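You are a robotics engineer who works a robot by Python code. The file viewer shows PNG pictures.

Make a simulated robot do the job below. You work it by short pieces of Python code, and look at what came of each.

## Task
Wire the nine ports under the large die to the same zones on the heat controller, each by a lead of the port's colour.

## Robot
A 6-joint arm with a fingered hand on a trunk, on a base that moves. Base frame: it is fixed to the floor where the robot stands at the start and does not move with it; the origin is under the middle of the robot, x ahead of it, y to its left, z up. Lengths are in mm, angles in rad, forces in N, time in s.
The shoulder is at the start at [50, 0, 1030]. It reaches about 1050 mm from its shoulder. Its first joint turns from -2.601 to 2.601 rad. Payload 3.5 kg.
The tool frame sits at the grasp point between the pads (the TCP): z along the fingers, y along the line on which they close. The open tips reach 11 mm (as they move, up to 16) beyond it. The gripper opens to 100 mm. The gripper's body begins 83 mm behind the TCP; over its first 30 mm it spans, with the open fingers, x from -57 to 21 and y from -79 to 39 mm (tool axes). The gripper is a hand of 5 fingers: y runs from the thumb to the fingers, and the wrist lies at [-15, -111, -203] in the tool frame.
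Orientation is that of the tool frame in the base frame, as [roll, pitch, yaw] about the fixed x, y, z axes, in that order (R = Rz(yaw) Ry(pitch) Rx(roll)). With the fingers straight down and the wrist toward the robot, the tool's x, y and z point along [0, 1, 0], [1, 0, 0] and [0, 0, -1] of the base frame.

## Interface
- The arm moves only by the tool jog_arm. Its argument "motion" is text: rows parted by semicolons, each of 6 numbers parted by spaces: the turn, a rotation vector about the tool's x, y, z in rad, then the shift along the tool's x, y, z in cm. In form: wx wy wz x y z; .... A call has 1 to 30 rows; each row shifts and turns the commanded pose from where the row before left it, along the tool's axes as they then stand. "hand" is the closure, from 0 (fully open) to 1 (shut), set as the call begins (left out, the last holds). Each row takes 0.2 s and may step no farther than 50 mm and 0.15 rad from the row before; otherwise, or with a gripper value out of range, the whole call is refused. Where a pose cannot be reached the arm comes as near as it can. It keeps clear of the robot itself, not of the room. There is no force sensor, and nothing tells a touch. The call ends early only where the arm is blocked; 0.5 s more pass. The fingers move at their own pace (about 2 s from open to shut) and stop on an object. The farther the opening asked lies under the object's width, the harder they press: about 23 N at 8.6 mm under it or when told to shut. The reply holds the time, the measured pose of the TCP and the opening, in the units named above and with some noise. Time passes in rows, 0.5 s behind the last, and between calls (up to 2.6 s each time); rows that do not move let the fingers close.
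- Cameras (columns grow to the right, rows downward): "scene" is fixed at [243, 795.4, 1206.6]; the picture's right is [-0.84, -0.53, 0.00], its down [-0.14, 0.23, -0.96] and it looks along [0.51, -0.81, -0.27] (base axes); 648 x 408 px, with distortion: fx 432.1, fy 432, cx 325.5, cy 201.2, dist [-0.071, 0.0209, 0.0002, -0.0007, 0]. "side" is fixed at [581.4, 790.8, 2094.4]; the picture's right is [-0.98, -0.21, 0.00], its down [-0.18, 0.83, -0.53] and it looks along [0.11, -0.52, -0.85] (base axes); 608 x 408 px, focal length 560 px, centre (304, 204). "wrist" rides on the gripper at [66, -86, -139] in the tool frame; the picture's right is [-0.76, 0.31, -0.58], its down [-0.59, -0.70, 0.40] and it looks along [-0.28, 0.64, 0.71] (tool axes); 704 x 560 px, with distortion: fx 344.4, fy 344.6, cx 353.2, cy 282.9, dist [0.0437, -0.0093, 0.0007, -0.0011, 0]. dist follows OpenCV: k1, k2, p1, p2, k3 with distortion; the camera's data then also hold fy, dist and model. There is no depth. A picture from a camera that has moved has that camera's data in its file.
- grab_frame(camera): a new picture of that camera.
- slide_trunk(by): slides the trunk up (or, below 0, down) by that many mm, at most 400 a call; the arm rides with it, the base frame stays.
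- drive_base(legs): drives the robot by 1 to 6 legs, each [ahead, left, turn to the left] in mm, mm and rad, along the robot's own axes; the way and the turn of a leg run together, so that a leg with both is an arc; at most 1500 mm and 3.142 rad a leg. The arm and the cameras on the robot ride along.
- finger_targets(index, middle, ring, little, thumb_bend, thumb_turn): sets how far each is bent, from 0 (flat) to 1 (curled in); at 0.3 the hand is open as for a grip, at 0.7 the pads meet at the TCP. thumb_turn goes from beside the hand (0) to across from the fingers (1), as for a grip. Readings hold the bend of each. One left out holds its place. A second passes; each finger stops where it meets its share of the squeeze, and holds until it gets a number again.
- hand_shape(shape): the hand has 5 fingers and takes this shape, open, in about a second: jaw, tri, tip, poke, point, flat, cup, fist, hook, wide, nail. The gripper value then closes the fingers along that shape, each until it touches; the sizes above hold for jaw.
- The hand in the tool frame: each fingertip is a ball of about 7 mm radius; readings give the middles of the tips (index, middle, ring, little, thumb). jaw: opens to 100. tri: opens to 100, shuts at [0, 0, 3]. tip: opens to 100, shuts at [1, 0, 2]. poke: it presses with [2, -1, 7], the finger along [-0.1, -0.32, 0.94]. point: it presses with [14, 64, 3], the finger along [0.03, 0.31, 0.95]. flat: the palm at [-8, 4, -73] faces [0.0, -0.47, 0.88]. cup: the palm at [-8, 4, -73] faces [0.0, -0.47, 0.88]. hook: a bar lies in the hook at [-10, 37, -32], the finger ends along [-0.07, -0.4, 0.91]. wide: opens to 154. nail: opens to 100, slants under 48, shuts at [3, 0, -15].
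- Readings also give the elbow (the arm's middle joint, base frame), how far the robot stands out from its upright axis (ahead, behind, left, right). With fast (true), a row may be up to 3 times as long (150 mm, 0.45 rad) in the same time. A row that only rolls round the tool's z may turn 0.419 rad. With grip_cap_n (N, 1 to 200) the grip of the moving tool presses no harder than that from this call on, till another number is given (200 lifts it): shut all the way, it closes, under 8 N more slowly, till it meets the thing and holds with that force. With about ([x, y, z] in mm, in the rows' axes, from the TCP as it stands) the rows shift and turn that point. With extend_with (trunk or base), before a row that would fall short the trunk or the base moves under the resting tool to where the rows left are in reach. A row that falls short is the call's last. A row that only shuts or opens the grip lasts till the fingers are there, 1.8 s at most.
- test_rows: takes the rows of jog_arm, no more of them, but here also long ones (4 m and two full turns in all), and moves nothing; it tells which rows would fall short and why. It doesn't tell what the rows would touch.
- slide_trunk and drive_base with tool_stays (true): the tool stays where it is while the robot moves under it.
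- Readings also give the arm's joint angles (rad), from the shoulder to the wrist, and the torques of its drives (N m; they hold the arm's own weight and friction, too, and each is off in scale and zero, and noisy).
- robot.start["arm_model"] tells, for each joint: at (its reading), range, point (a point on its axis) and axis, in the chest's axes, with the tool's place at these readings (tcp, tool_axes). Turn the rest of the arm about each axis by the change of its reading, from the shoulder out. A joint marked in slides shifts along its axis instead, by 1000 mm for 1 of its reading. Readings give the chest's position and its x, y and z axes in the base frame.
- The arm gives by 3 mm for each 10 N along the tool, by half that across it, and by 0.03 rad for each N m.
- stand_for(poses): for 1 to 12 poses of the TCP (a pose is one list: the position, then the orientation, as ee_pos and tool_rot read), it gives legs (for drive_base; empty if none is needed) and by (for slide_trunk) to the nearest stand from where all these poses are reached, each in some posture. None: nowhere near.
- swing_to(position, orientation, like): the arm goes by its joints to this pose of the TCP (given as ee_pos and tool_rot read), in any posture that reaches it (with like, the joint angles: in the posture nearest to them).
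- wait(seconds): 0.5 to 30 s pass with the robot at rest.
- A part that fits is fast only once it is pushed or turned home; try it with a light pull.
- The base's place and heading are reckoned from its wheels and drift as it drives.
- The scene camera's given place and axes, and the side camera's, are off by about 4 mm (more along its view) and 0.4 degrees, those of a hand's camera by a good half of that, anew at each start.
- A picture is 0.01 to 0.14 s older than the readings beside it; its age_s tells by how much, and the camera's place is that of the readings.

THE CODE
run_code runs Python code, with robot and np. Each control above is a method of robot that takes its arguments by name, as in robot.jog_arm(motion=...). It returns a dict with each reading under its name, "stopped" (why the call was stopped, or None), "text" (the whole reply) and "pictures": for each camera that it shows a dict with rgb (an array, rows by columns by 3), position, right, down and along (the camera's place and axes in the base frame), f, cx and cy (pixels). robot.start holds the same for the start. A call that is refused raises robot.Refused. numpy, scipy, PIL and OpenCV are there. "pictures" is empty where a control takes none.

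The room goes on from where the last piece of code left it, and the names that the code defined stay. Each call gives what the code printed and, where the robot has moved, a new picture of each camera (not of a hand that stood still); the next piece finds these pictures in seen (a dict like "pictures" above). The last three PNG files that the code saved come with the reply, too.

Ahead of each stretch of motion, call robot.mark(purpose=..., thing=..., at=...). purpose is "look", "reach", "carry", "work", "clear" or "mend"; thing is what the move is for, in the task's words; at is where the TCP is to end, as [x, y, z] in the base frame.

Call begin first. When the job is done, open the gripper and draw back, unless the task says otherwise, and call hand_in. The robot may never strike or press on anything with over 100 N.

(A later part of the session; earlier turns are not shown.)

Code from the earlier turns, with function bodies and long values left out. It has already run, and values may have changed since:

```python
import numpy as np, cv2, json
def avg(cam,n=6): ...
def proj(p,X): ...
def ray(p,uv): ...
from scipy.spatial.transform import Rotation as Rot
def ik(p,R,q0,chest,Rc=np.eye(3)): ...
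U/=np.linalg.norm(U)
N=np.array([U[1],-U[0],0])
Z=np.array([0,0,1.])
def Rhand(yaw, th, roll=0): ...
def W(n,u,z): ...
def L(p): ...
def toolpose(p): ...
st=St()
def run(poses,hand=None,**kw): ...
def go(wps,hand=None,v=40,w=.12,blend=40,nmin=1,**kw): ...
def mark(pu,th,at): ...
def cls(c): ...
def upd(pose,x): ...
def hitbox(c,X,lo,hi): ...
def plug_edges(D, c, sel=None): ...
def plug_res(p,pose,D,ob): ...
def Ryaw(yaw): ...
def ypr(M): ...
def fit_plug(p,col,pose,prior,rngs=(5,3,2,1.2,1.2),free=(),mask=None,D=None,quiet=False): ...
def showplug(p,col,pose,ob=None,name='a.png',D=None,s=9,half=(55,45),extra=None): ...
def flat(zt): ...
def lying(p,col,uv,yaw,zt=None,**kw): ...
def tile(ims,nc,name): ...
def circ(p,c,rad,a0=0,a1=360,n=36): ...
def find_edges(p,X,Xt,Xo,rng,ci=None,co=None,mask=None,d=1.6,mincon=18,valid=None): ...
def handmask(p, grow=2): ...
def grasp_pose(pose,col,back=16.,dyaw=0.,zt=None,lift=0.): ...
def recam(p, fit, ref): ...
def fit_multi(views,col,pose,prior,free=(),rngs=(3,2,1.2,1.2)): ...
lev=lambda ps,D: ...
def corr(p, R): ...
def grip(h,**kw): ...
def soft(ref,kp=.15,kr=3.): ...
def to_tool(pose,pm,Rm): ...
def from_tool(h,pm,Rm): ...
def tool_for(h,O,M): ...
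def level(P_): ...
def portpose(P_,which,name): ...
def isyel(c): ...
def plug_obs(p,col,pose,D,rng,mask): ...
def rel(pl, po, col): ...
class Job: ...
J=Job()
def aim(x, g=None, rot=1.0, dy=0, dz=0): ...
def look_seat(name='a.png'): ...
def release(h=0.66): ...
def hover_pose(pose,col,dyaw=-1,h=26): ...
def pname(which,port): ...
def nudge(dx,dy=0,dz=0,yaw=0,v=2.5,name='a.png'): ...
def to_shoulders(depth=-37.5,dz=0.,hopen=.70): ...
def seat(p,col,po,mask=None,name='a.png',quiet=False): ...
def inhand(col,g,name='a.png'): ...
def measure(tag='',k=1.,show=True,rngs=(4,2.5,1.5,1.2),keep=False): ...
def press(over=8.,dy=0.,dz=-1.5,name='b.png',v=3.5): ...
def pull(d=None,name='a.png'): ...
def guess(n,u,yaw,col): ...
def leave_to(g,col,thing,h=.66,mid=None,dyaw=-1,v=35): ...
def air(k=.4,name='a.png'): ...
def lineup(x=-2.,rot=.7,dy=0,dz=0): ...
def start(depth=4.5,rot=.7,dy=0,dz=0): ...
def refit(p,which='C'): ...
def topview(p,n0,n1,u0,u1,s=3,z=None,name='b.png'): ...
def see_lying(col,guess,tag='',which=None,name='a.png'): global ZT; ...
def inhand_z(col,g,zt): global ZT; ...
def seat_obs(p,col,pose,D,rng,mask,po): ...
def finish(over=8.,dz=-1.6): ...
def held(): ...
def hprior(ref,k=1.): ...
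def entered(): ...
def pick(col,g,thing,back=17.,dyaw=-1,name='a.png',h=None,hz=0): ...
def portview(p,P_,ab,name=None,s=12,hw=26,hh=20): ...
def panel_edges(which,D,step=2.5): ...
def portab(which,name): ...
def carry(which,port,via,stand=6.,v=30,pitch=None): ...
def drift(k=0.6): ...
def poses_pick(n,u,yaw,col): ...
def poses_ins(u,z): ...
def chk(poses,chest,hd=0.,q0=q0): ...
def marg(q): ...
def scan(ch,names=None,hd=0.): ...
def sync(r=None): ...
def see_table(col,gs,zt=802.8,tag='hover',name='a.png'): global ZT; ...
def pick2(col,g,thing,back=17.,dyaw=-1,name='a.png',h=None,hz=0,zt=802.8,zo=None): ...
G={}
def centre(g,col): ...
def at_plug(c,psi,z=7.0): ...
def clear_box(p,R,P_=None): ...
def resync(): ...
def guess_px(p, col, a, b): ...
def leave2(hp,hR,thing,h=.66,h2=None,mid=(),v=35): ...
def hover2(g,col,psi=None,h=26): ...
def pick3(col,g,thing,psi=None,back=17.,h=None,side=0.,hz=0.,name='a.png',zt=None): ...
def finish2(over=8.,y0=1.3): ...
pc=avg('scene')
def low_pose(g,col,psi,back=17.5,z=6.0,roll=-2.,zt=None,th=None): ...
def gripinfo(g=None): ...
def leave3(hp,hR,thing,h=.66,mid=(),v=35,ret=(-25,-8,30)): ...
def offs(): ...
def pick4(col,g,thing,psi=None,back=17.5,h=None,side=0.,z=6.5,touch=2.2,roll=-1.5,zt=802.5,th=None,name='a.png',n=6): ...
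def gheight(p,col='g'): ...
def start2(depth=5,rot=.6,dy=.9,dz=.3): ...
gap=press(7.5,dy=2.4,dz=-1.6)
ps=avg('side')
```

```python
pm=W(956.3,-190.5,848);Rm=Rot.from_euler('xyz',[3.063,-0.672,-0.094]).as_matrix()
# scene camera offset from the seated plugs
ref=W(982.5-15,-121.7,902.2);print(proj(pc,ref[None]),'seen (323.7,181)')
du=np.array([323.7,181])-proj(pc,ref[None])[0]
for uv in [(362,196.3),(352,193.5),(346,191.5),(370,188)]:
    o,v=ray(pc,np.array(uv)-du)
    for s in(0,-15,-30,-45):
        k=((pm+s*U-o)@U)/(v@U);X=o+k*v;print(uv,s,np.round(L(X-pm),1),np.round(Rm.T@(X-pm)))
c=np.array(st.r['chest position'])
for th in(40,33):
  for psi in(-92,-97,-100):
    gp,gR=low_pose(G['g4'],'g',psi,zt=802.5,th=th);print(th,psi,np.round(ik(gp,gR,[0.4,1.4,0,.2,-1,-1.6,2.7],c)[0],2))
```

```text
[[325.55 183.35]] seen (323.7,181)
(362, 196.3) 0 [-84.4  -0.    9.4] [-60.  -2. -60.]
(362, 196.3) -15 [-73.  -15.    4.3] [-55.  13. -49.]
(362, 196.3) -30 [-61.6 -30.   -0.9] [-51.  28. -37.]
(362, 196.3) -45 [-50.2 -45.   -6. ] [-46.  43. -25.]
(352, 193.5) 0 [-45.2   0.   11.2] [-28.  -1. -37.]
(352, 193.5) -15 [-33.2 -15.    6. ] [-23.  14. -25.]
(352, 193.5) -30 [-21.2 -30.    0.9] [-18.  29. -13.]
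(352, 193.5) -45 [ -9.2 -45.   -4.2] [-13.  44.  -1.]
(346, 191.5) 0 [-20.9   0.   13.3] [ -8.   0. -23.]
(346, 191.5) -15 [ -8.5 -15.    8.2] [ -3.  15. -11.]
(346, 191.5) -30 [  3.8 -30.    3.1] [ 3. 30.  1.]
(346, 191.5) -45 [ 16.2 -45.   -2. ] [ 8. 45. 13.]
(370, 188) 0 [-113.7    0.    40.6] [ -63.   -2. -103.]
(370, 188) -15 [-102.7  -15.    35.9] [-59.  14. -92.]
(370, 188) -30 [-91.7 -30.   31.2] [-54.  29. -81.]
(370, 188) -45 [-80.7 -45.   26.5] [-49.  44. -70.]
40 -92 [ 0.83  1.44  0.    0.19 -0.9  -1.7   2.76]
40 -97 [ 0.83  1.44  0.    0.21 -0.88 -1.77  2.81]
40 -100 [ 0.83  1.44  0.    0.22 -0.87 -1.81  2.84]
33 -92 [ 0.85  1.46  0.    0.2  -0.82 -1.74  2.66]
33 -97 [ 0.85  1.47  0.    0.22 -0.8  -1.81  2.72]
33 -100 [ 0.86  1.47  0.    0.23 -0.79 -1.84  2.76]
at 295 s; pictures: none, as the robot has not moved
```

```python
TH=33;ZT=802.5
g=(G['g4'][0]+W(0,0,-.4),Ryaw(-96));hp,hR=hover2(g,'g')
leave3(hp,hR,'right plug of the zone 4 sensor lead',h=.68,mid=[(W(800,-340,895),Rhand(-45,36))],ret=(-27,-6,30))
J.col='g';g=see_table('g',g,802.5);print(L(np.array(st.r['ee_pos'])),L(st.pm))
topview(J.img,560,760,-480,-240,s=4,z=ZT,name='b.png')
```

```text
t 296.4 stop None meas [ 959.21 -260.38  847.6 ] meas-cmd [-1.47 -0.77 -1.49] rot(deg) [-0.3   0.35  0.06] w 31.2 tips [0.2, 23.6, 4.4] [0.6, -23.8, 2.5]
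t 300.4 stop None meas [ 648.63 -391.15  839.54] meas-cmd [-1.8  -1.08  0.65] rot(deg) [0.   0.1  0.27] w 28.7 tips [0.6, 22.0, 3.6] [-0.2, -24.4, 2.7]
plug g n 86 mad 0.20 front [ 645.35 -419.16  808.15] ypr [-97.85   0.     0.  ]
  free fit vs flat [13.07 -0.33 -0.74] [0.1  0.02 0.21]
[ 649.2  -388.26  839.5 ] [ 648.63 -391.15  839.54]
at 300 s; pictures: scene, wrist, side, a.png, b.png
```

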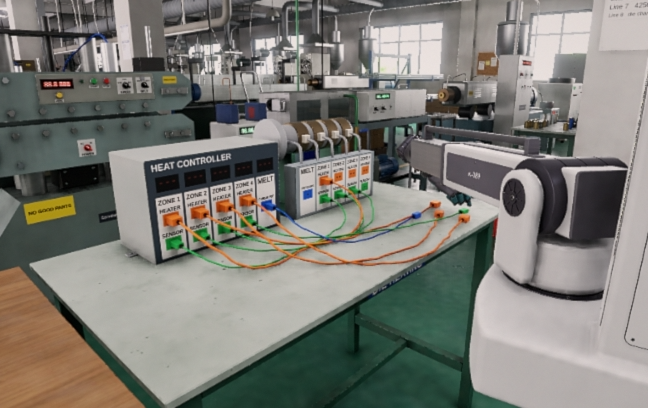

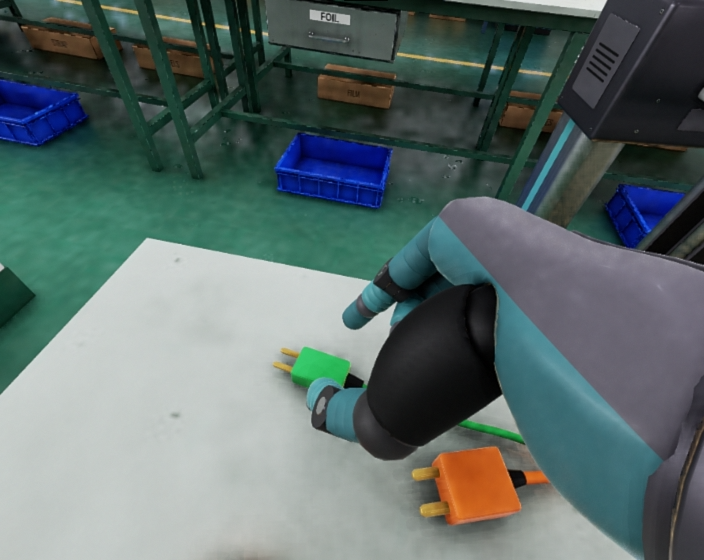

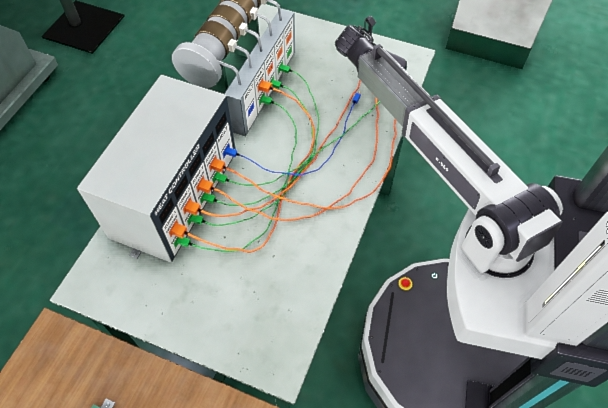

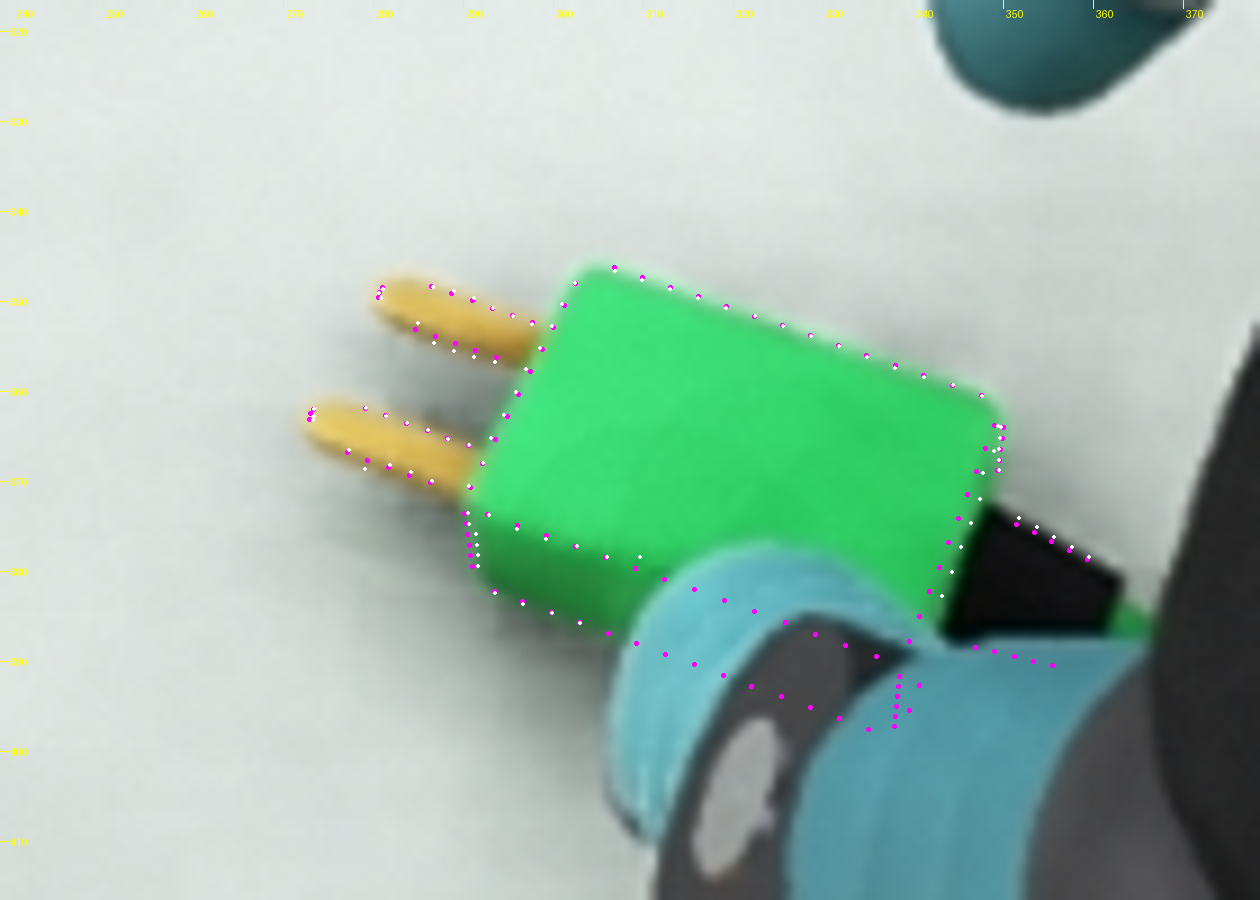

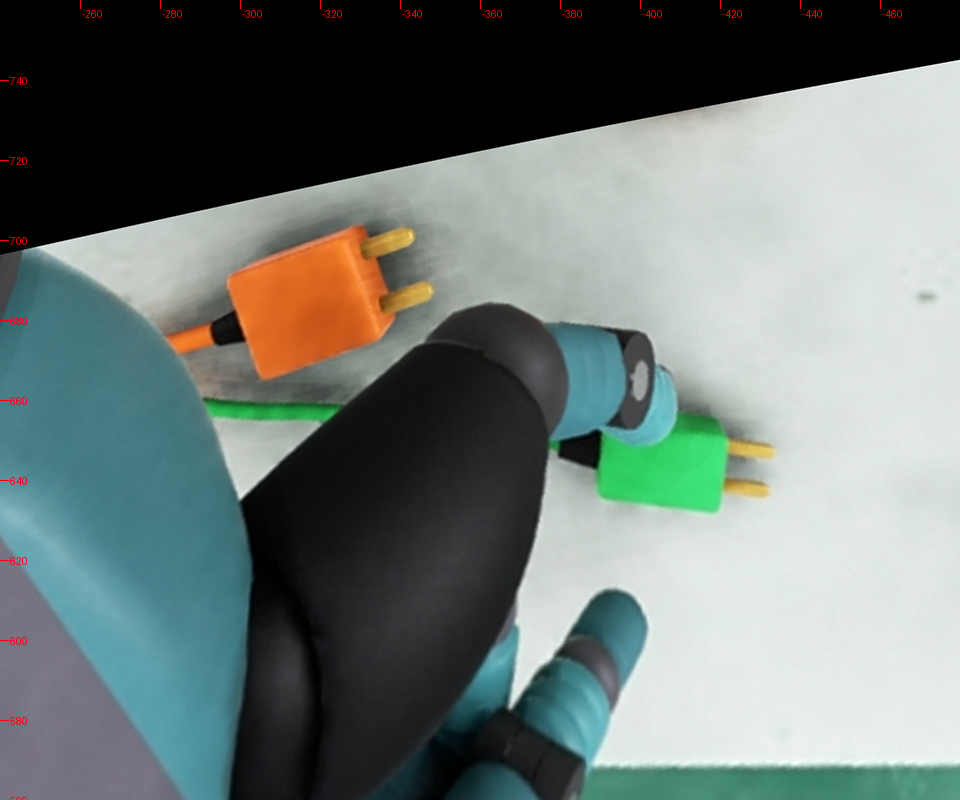

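```python
g1_=pick4('g',g,'right plug of the zone 4 sensor lead',h=.70,z=5.9,touch=1.8,back=17.5);print(gheight(J.img))
```

```text
{'cam': 220.4, 'wrist': 144.5, 'thumb': 260.9, 'base': 240.2, 'knuckle': 356.4}
t 302.1 stop None meas [ 649.35 -399.3   811.99] meas-cmd [1.22 0.43 1.61] rot(deg) [-0.12 -0.31 -0.08] w 26.8 tips [0.1, 22.4, 3.6] [2.3, -23.3, 3.3]
[0.81, 18.85, -1.76, -4.7, 0.19, -0.48, -0.56]
t 304.8 stop None meas [ 648.94 -399.7   809.53] meas-cmd [ 0.81  0.02 -0.86] rot(deg) [ 0.03  0.09 -0.08] w 18.9 tips [1.1, 13.4, 4.0] [3.8, -12.5, 1.7]
plug g n 68 mad 0.25 front [ 645.48 -419.46  808.15] ypr [-101.1   -0.     0. ]
  free fit vs flat [12.51  1.11  1.76] [ 1.49 -1.88  5.89]
  tips in plug frame [array([-16.4, -13.8,  -1. ]), array([-16.4,  12.2,   1.7])]
  tips in plug frame [array([-16.5, -14.2,  -0.4]), array([-15.7,  11.9,  -0.4])]
  tip distance 25.9
  centre in tool [ 2.82 -0.66  2.47] True
(array([-17. , -13.1,   0.9]), array([-15.8,  13. ,   1.3]), np.float64(1.1), 71)
at 305 s; pictures: scene, wrist, side, a.png
```

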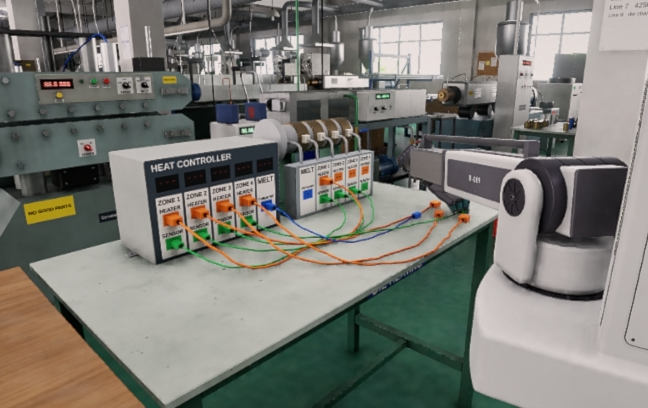

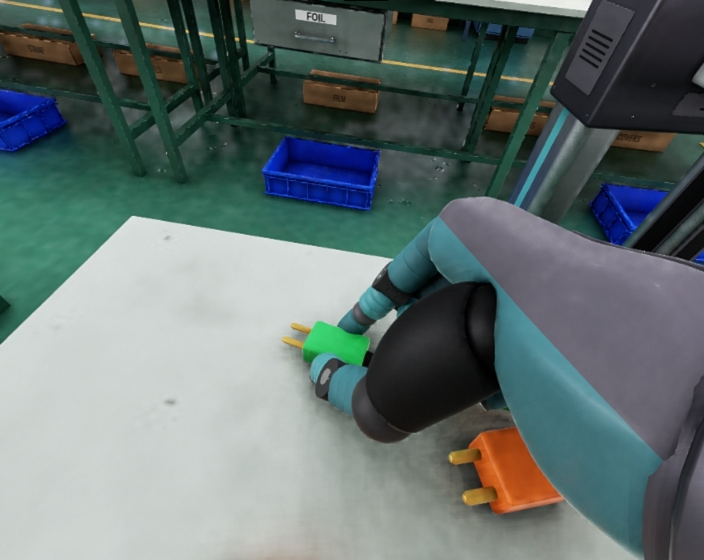

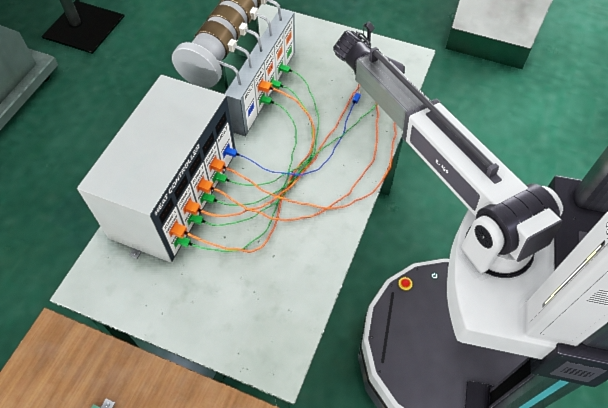

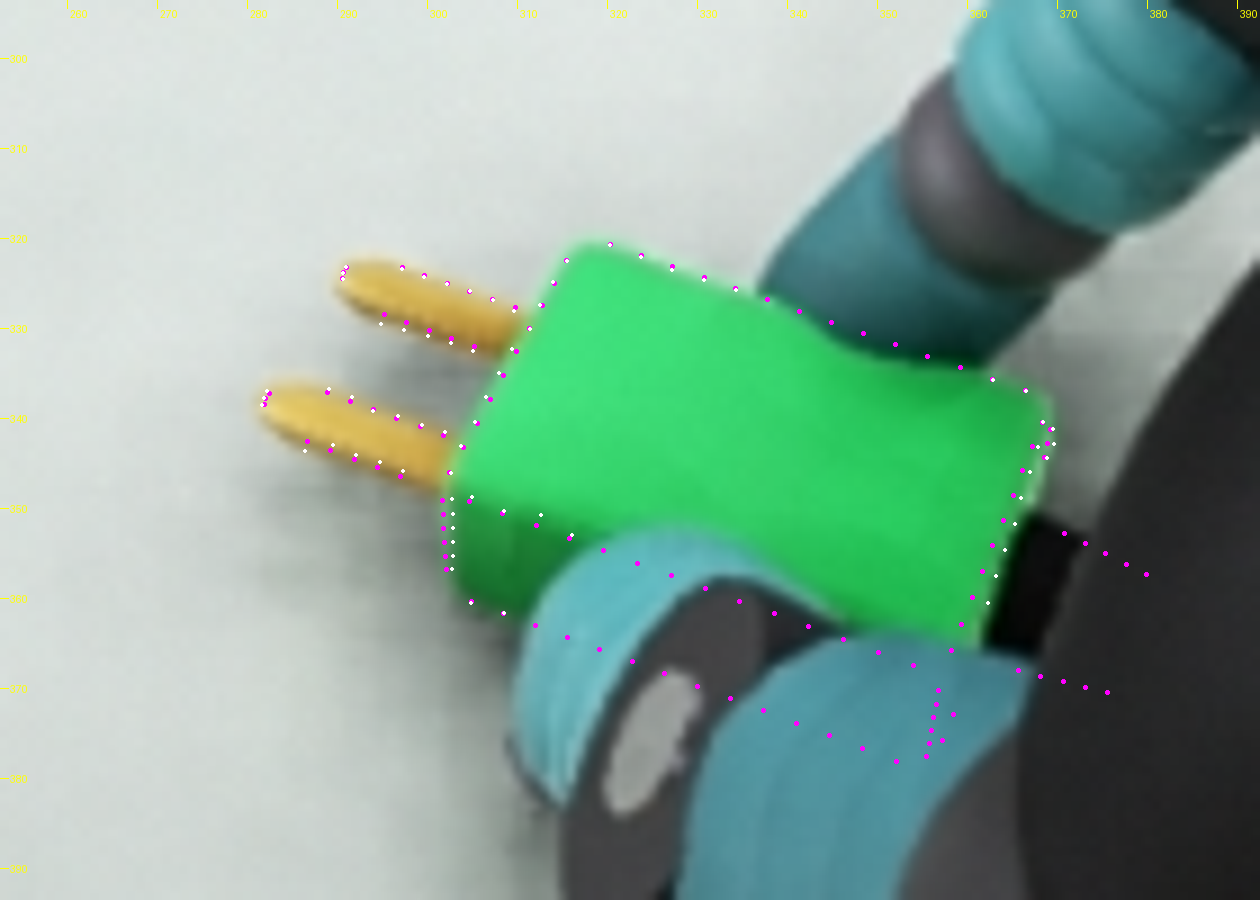

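```python
def gfit(p,col='g',H=None):
    pm,Rm=toolpose(p);T=p['tips'];mid=(T[0]+T[4])/2;e=from_tool(H or J.H,pm,Rm)
    def prior(ps,D):
        c=Rm.T@(ps[0]-16*ps[1][:,0]-pm)
        return np.r_[soft(e,.05,1)(ps,D),2.*(c[1]-mid[1])]
    return fit_plug(p,col,e,prior,mask=handmask(p),rngs=(4,3,2,1.2),quiet=True)[0]
J.H=to_tool(gfit(J.img),*toolpose(J.img));print(J.H[0]-16*J.H[1][:,0])
t,a=carry('D','S4',via=lambda tp,tR:[(st.p+45*Z+5*U,st.R),(W(690,-345,965),Rhand(-75,TH)),(W(840,-335,945),Rhand(-25,TH)),(tp-32*N+10*Z-3*U,tR)],stand=6.,v=32)
print(st.r['joint torques'],gheight(J.img))
```

```text
[2.22 0.29 3.99]
t 309.1 stop None meas [ 947.61 -332.12  845.99] meas-cmd [ 2.47 -0.78  0.19] rot(deg) [-0.29 -0.22 -0.24] w 18.4 tips [1.1, 13.4, 4.0] [3.1, -14.8, 3.1]
panel D n 454 mad 0.11 O [983.15 -52.21 845.54] rot [ 0.26 -0.16  0.27]
  tip [-4.07  0.67 -0.57] ypr [-1.19  0.05 -0.78] | free [-4.09  0.72 -0.51] [-1.3   0.06 -1.97] | carried [-4.02 -0.44 -0.39] n 73
[0.18, 28.89, -1.47, -3.97, -0.61, 0.28, -0.14] (array([-16.8, -14.1,   1.6]), array([-16. ,  14.1,   0.5]), np.float64(1.0), 73)
at 309 s; pictures: scene, wrist, side, a.png
```

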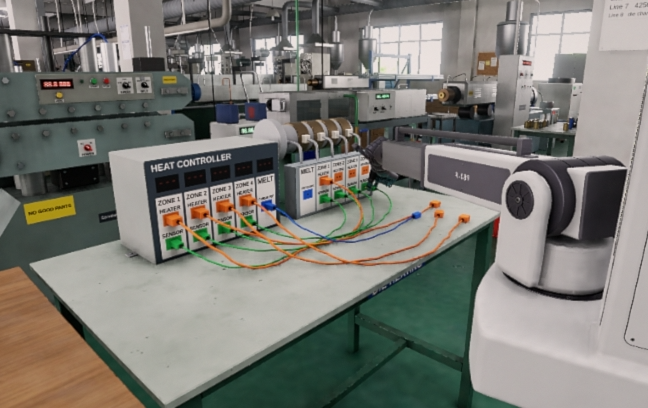

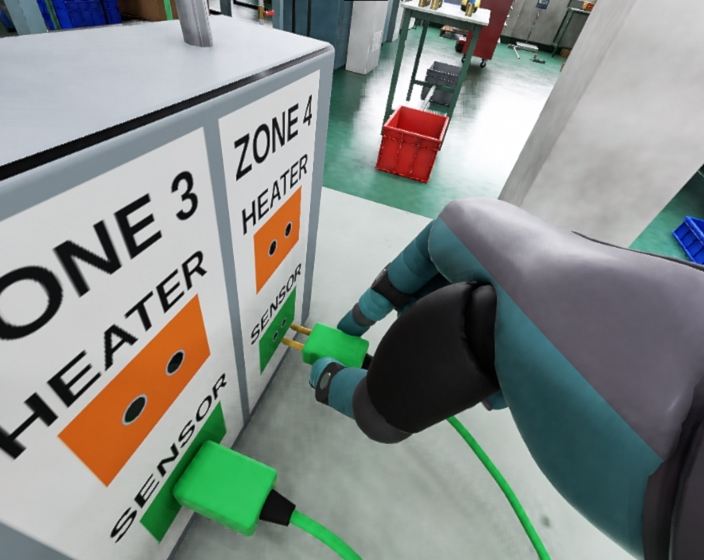

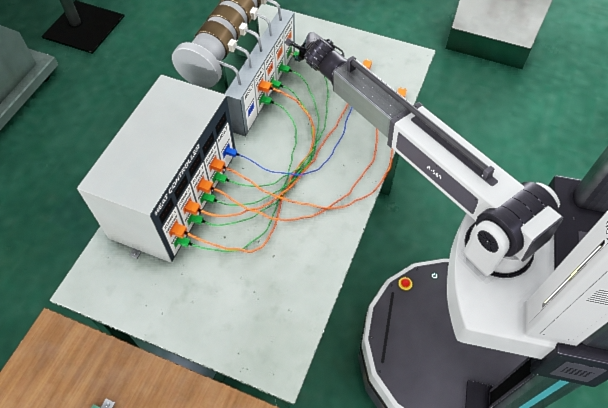

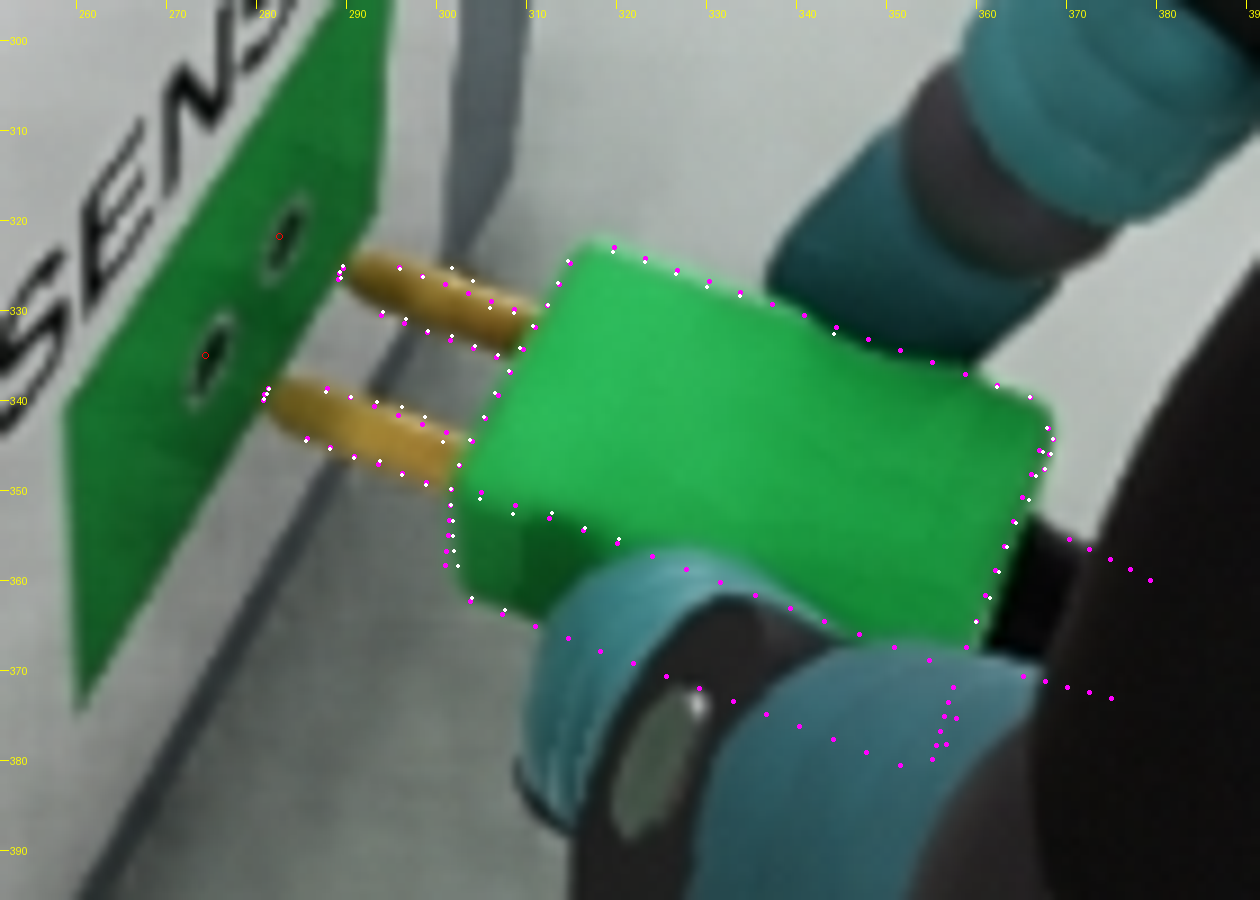

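```python
t,a=start2(5.3,dy=1.3,dz=.4);print(entered())
```

```text
t 310.6 stop None meas [ 953.19 -332.16  846.8 ] meas-cmd [-1.32 -1.07  0.04] rot(deg) [-0.45 -0.02 -0.25] w 20.1 tips [1.1, 13.4, 4.0] [3.1, -14.8, 3.1]
[-1.16, 31.37, -1.67, 1.34, -0.43, 0.84, -0.04]
panel D n 453 mad 0.11 O [983.12 -52.55 844.96] rot [ 0.18 -0.12  0.23]
  tip [1.   0.61 0.66] ypr [-2.3  -0.5  -2.33] | free [ 0.99 -0.5  -1.04] [-1.44 -1.3  -5.62] | carried [1.71 1.36 0.34] n 67
False
at 311 s; pictures: scene, wrist, side, a.png
```

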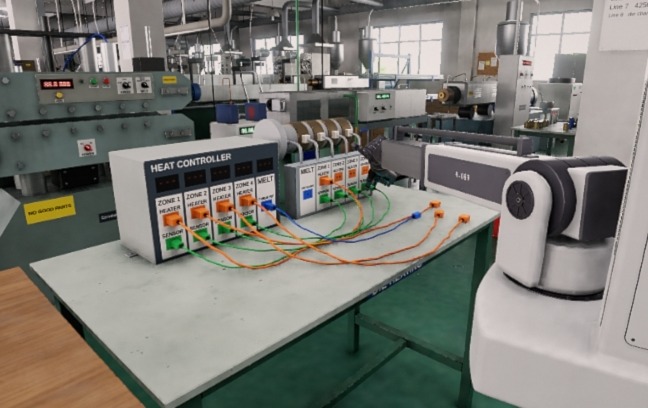

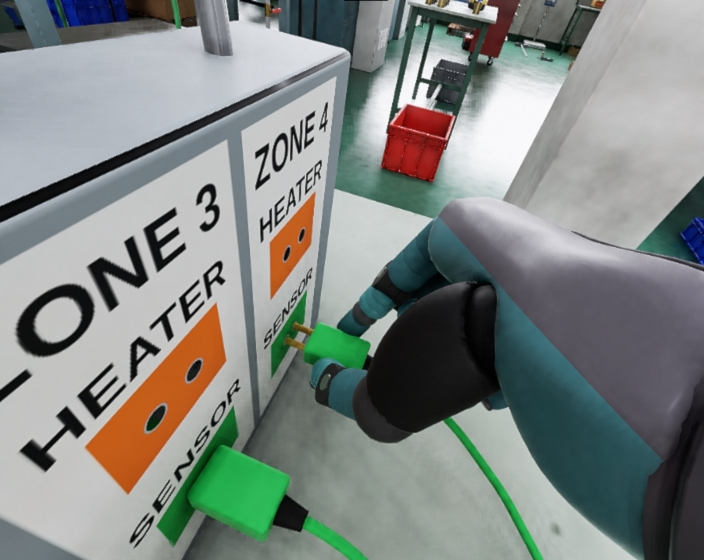

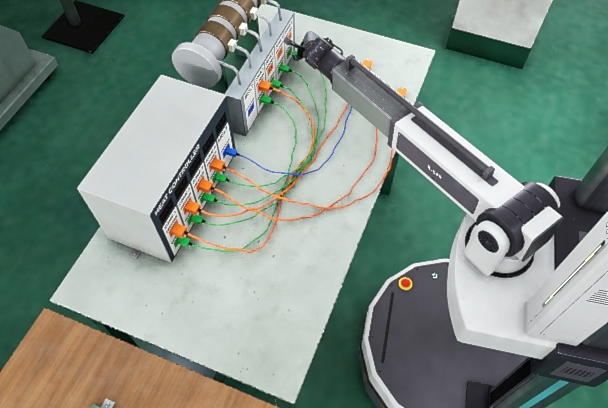

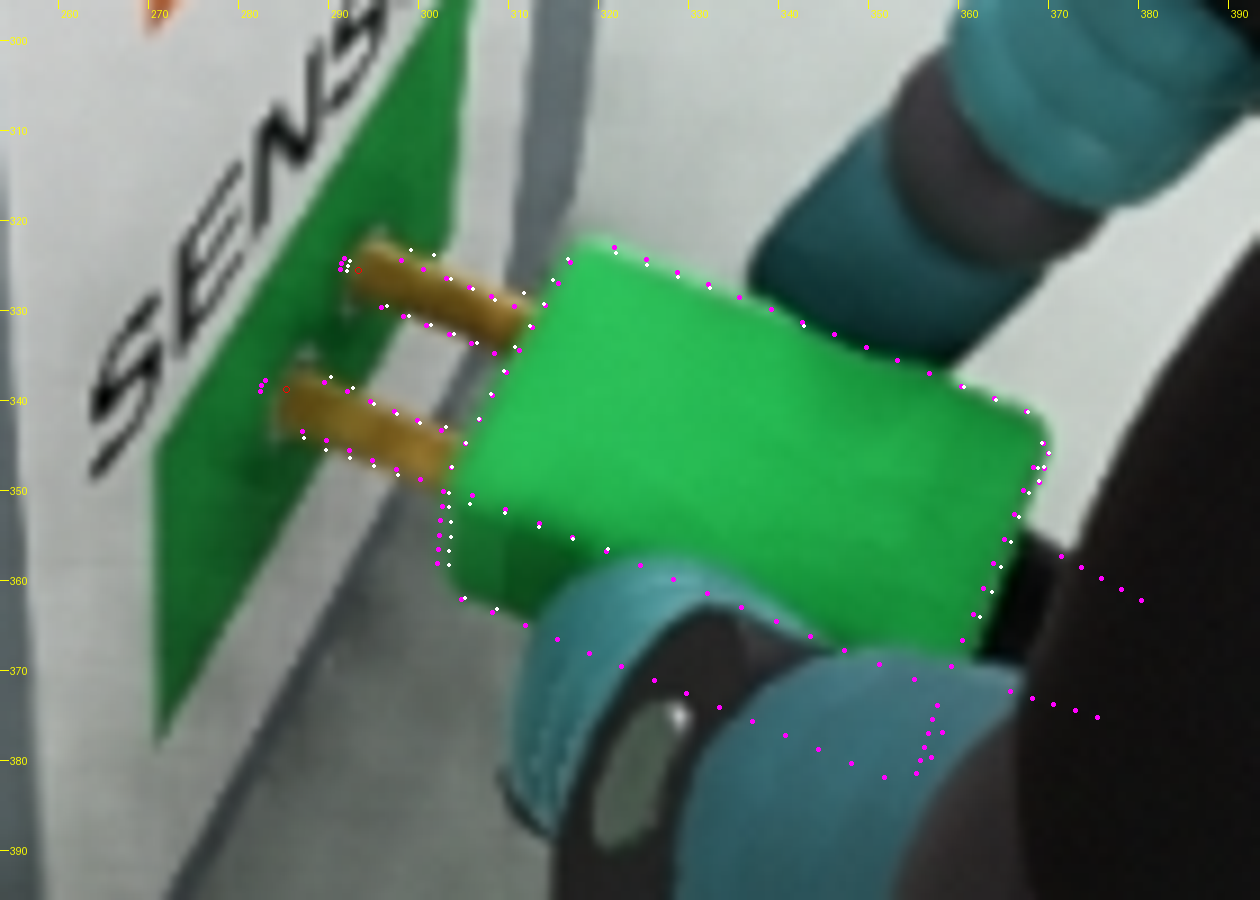

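```python
M=J.po[1];tp=st.p+M@np.array([2.8,-.4,.2]);tR=Rot.from_rotvec(M[:,0]*np.radians(1.5)).as_matrix()@st.R
mark('work',J.name,st.pm+M[:,0]*2.8);go([(tp,tR)],v=1.5);print(st.r['joint torques']);t,a=measure();print(entered())
```

```text
t 311.4 stop None meas [ 955.16 -331.5   846.03] meas-cmd [-2.16 -0.01 -0.94] rot(deg) [-0.24 -0.1  -0.21] w 19.1 tips [0.6, 13.3, 2.9] [3.1, -14.7, 2.9]
[-1.02, 31.66, -2.23, 2.33, -0.27, 0.86, -0.08]
panel D n 443 mad 0.10 O [981.63 -51.5  844.22] rot [ 0.23 -0.21  0.35]
  tip [3.99 0.56 0.94] ypr [-1.93  0.23  0.72] | free [3.8  1.79 2.75] [-1.56 -0.29  0.  ] | carried [4.59 1.05 0.63] n 62
True
at 311 s; pictures: scene, wrist, side, a.png
```

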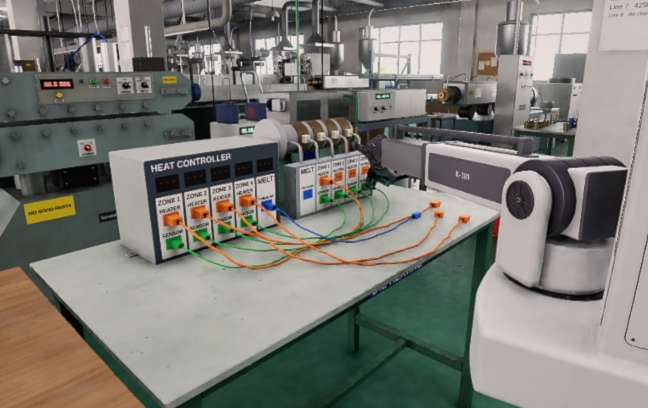

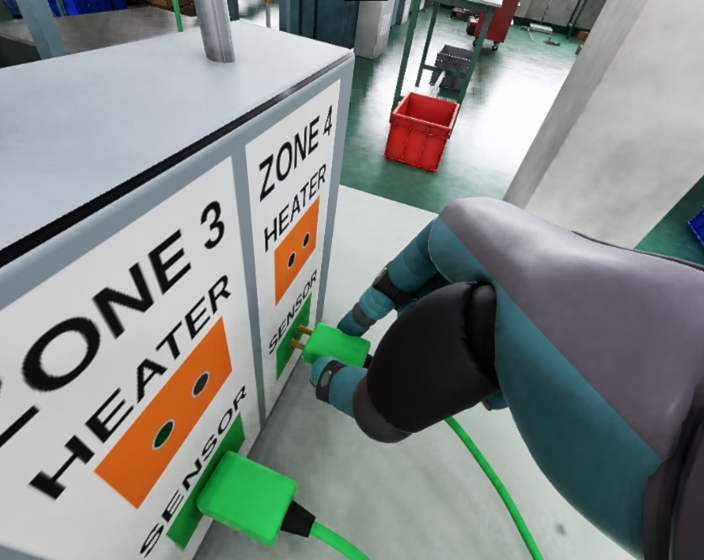

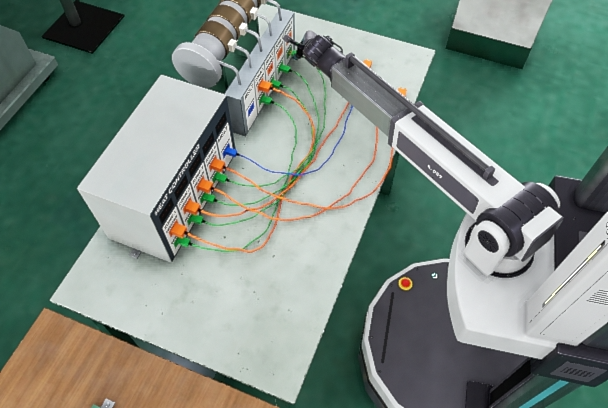

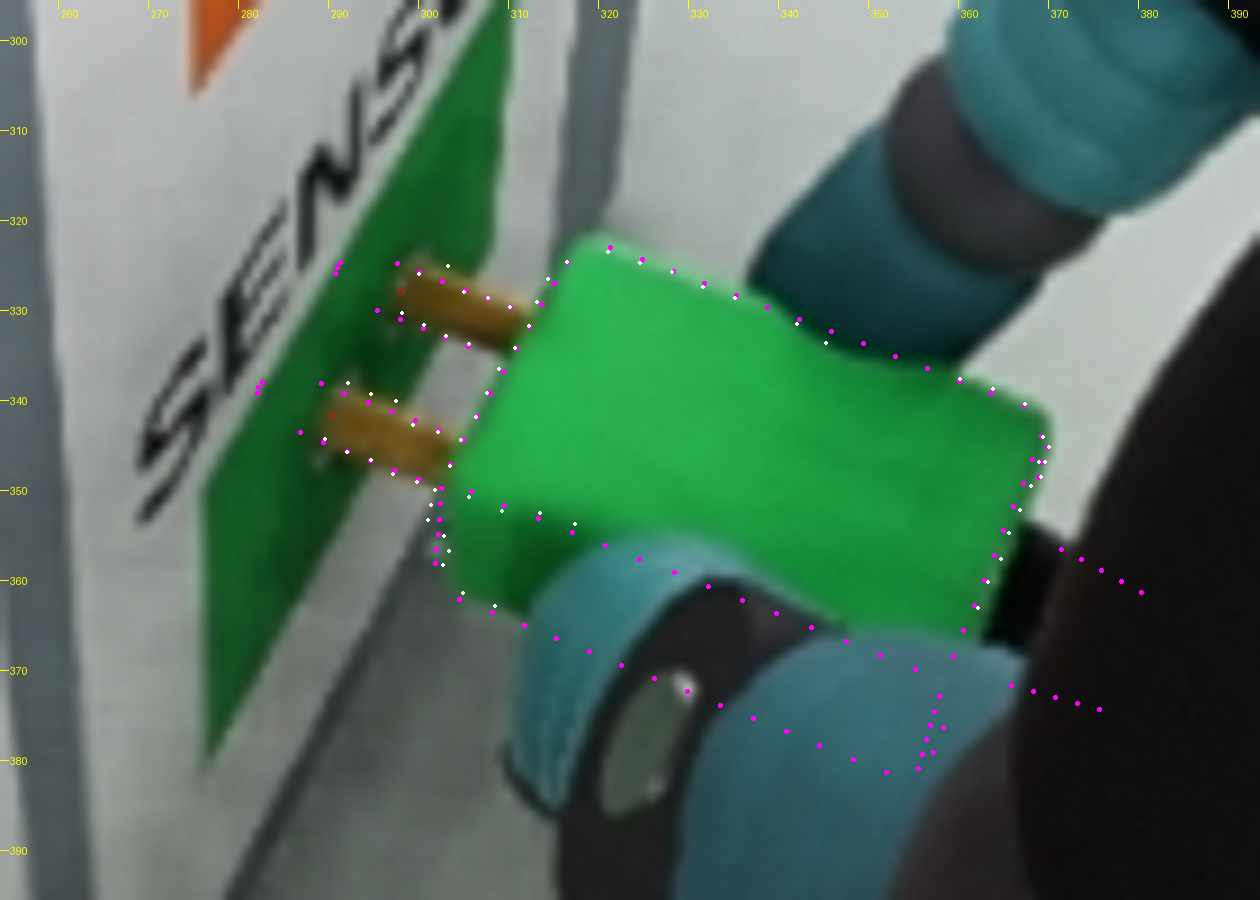

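```python
gap=press(7.5,dy=.5,dz=-1.4)
if gap<0.4: pull(10.3)
ps=avg('side');topview(ps,540,1000,-480,140,s=2,z=802.8,name='c.png')
```

```text
t 313.2 stop None meas [ 970.06 -330.86  847.53] meas-cmd [-3.67  0.02  1.9 ] rot(deg) [-0.21  0.12 -0.44] w 18.5 tips [1.4, 14.7, 3.0] [-1.0, -12.4, 2.1]
  seat gap 0.05 yz [-0.07  0.04] ypr [ 0.52 -0.25  0.17] score 24
  hand depth -15.47 torques [-3.56, 29.88, -1.27, 16.84, 0.03, 1.99, 0.09]
t 314.4 stop None meas [ 967.17 -331.7   845.19] meas-cmd [ 3.74 -0.52 -1.83] rot(deg) [-0.43 -0.21 -0.09] w 18.6 tips [1.4, 14.7, 3.0] [1.9, -13.2, 2.2]
  seat gap 0.21 yz [ 0.04 -0.05] ypr [-0.44 -1.32  0.81] score 24
  hand depth -17.94 torques [1.51, 27.44, -1.94, -8.79, -0.94, -0.52, -0.34]
at 314 s; pictures: scene, wrist, side, b.png, a.png, c.png
```

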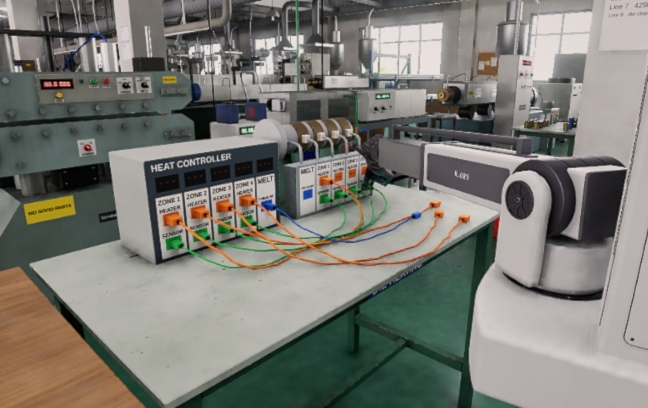

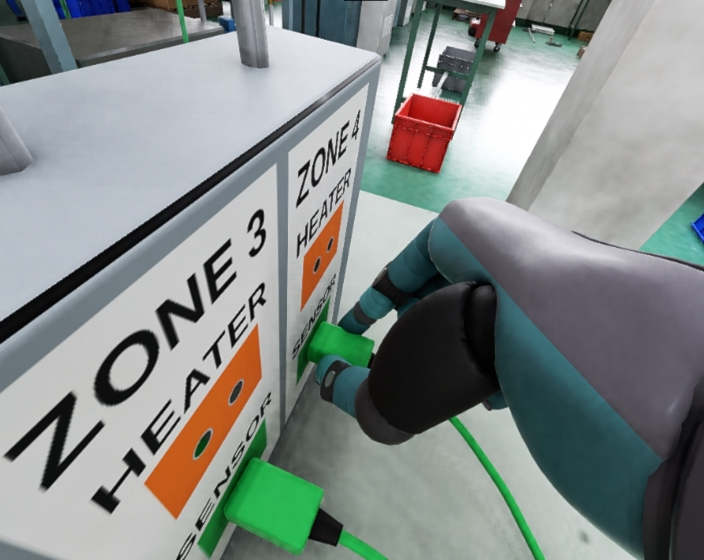

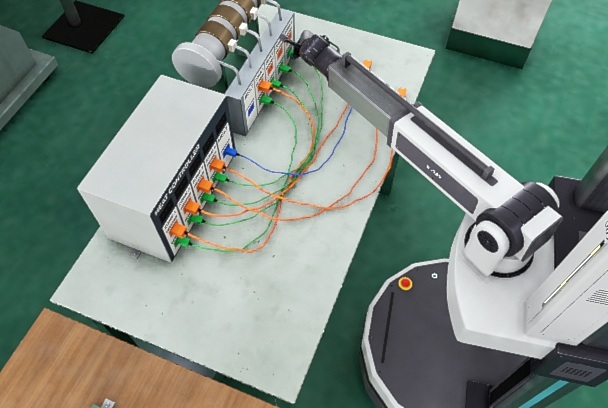

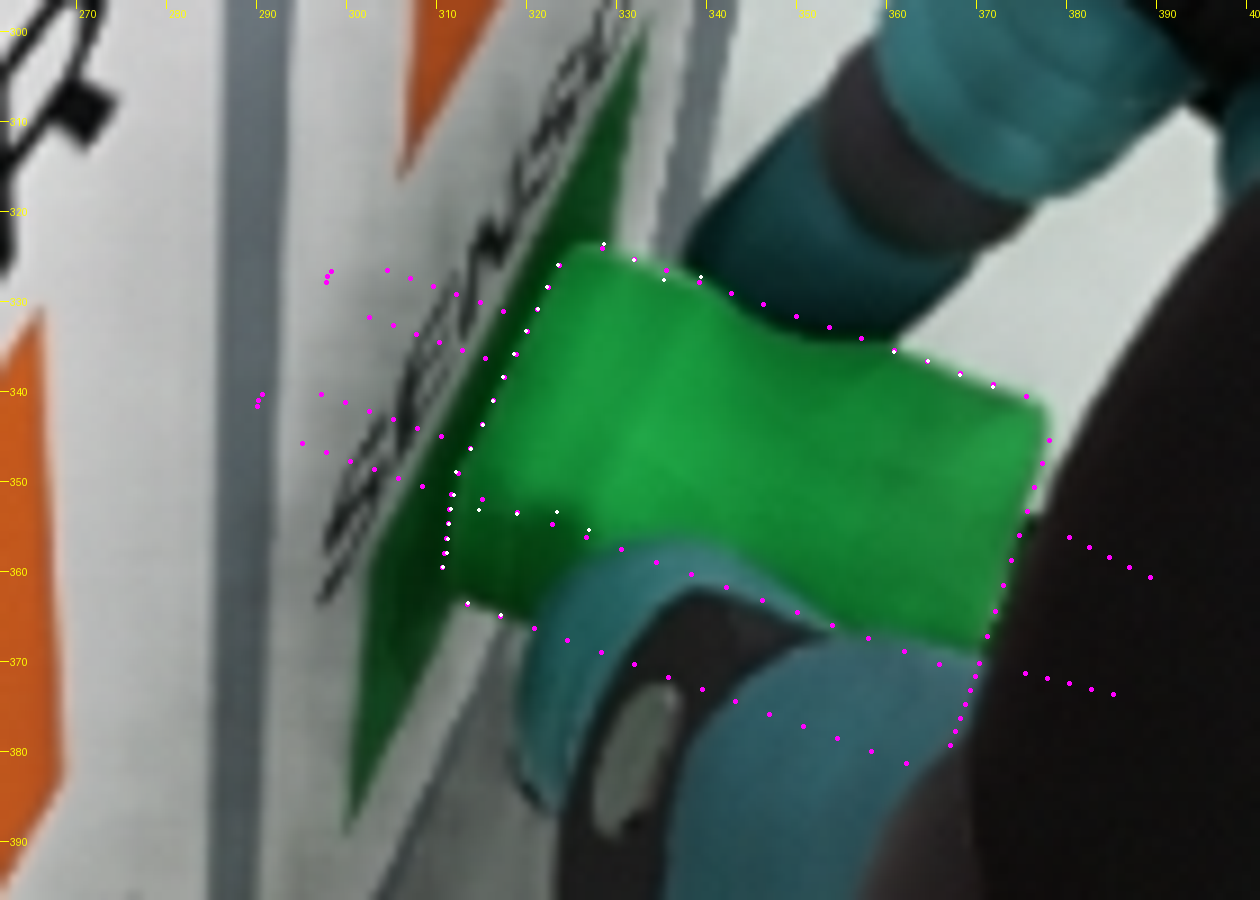

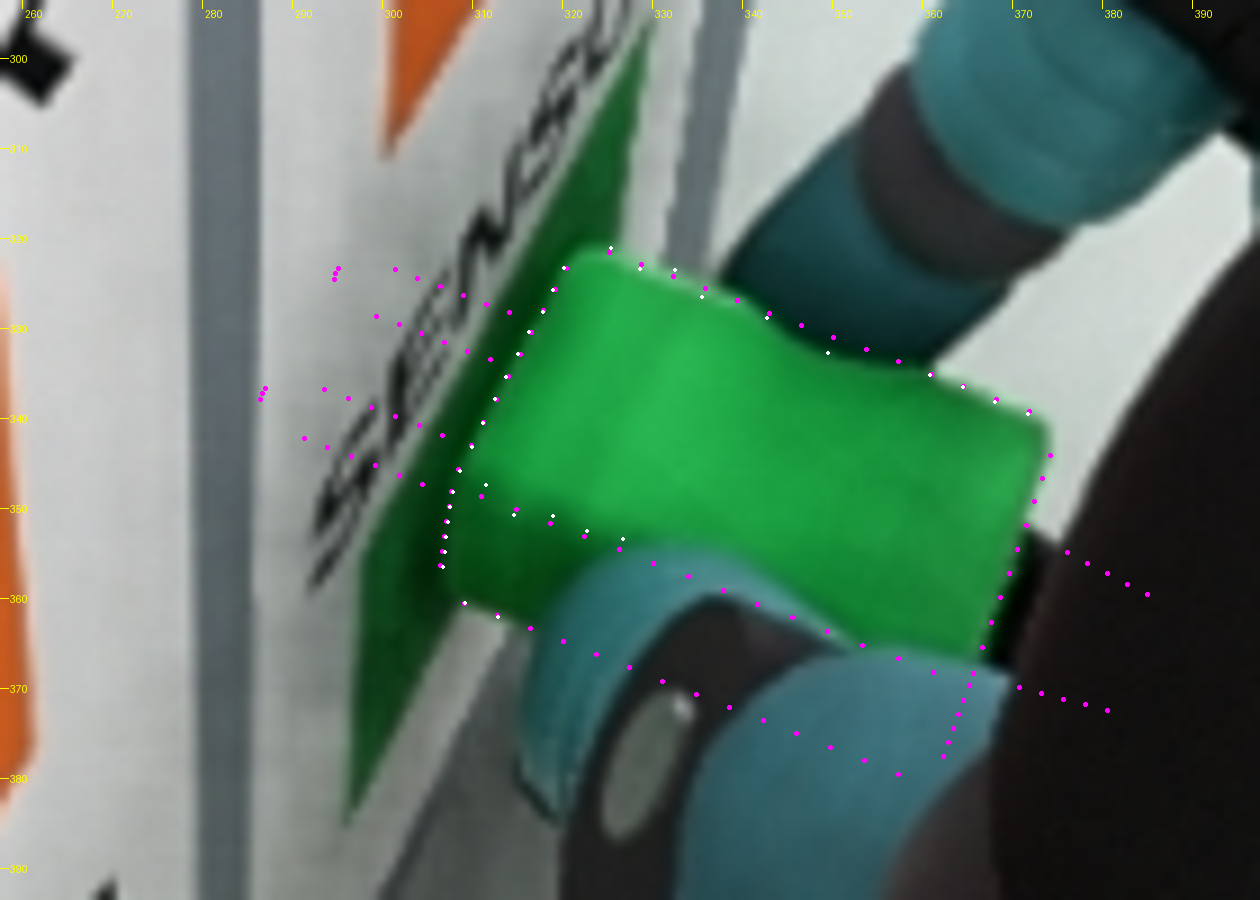

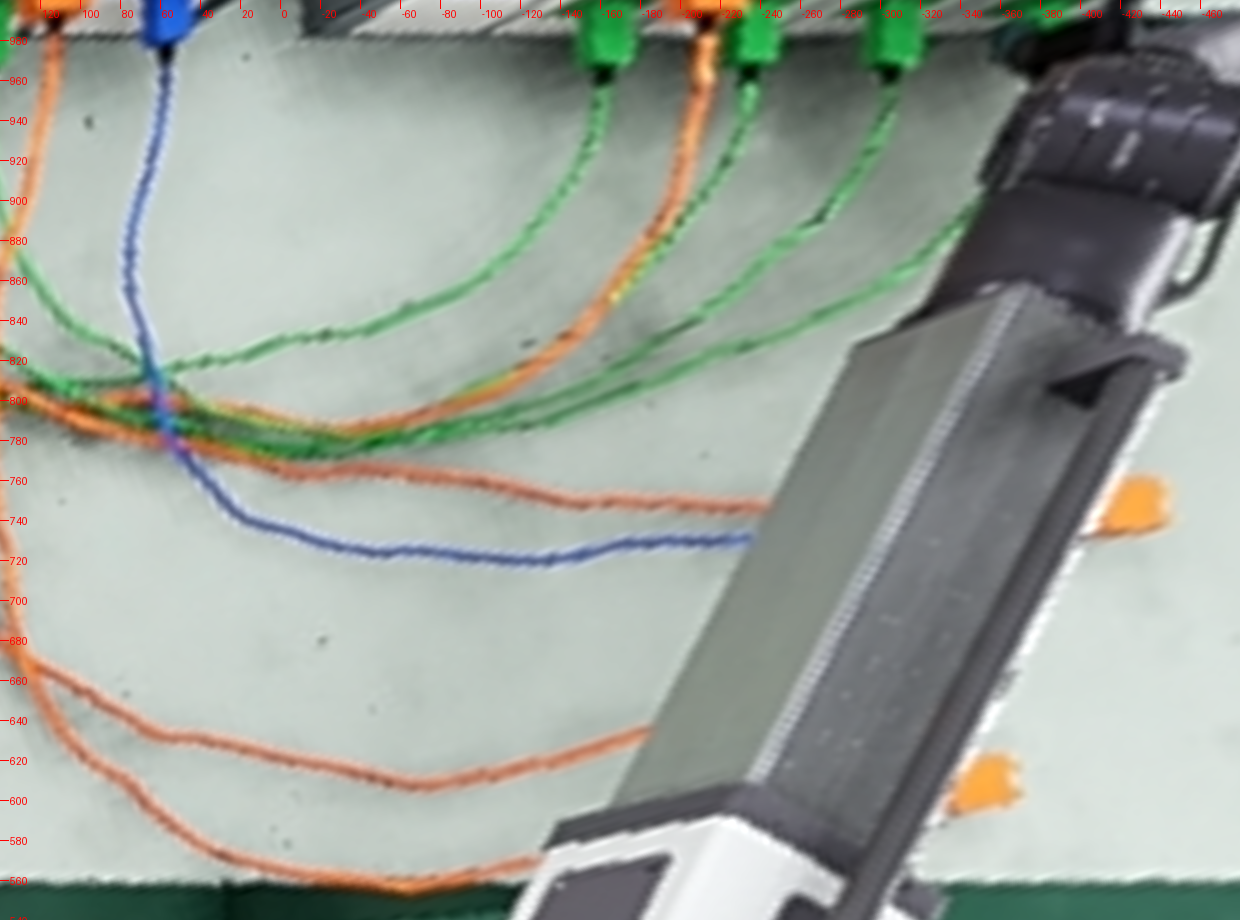

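```python
TH=40;ZT=802.5
g=guess(750,-404,-90,'o');hp,hR=hover2(g,'o')
leave3(hp,hR,'right plug of the zone 2 heater lead',h=.62,mid=[(W(835,-375,890),Rhand(-45,38))],ret=(-27,-6,30))
J.col='o';g=see_table('o',g,802.5);print(L(np.array(st.r['ee_pos'])),L(st.pm))
```

```text
t 316.3 stop None meas [ 964.22 -330.53  846.15] meas-cmd [ 0.8   0.65 -0.87] rot(deg) [-0.42 -0.1  -0.34] w 34.8 tips [-0.5, 26.4, 4.1] [0.1, -26.9, 3.2]
t 320.1 stop None meas [ 750.63 -390.36  836.68] meas-cmd [ 0.58  0.96 -1.9 ] rot(deg) [-0.14 -0.07  0.11] w 34.2 tips [-0.5, 26.4, 4.1] [0.1, -26.9, 3.2]
plug o n 80 mad 0.17 front [ 749.64 -418.72  810.7 ] ypr [-89.07   0.     0.  ]
  free fit vs flat [13.53 -0.77 -1.63] [-0.39  1.28 -0.01]
[ 749.78 -389.33  836.8 ] [ 750.63 -390.36  836.68]
at 320 s; pictures: scene, wrist, side, a.png
```

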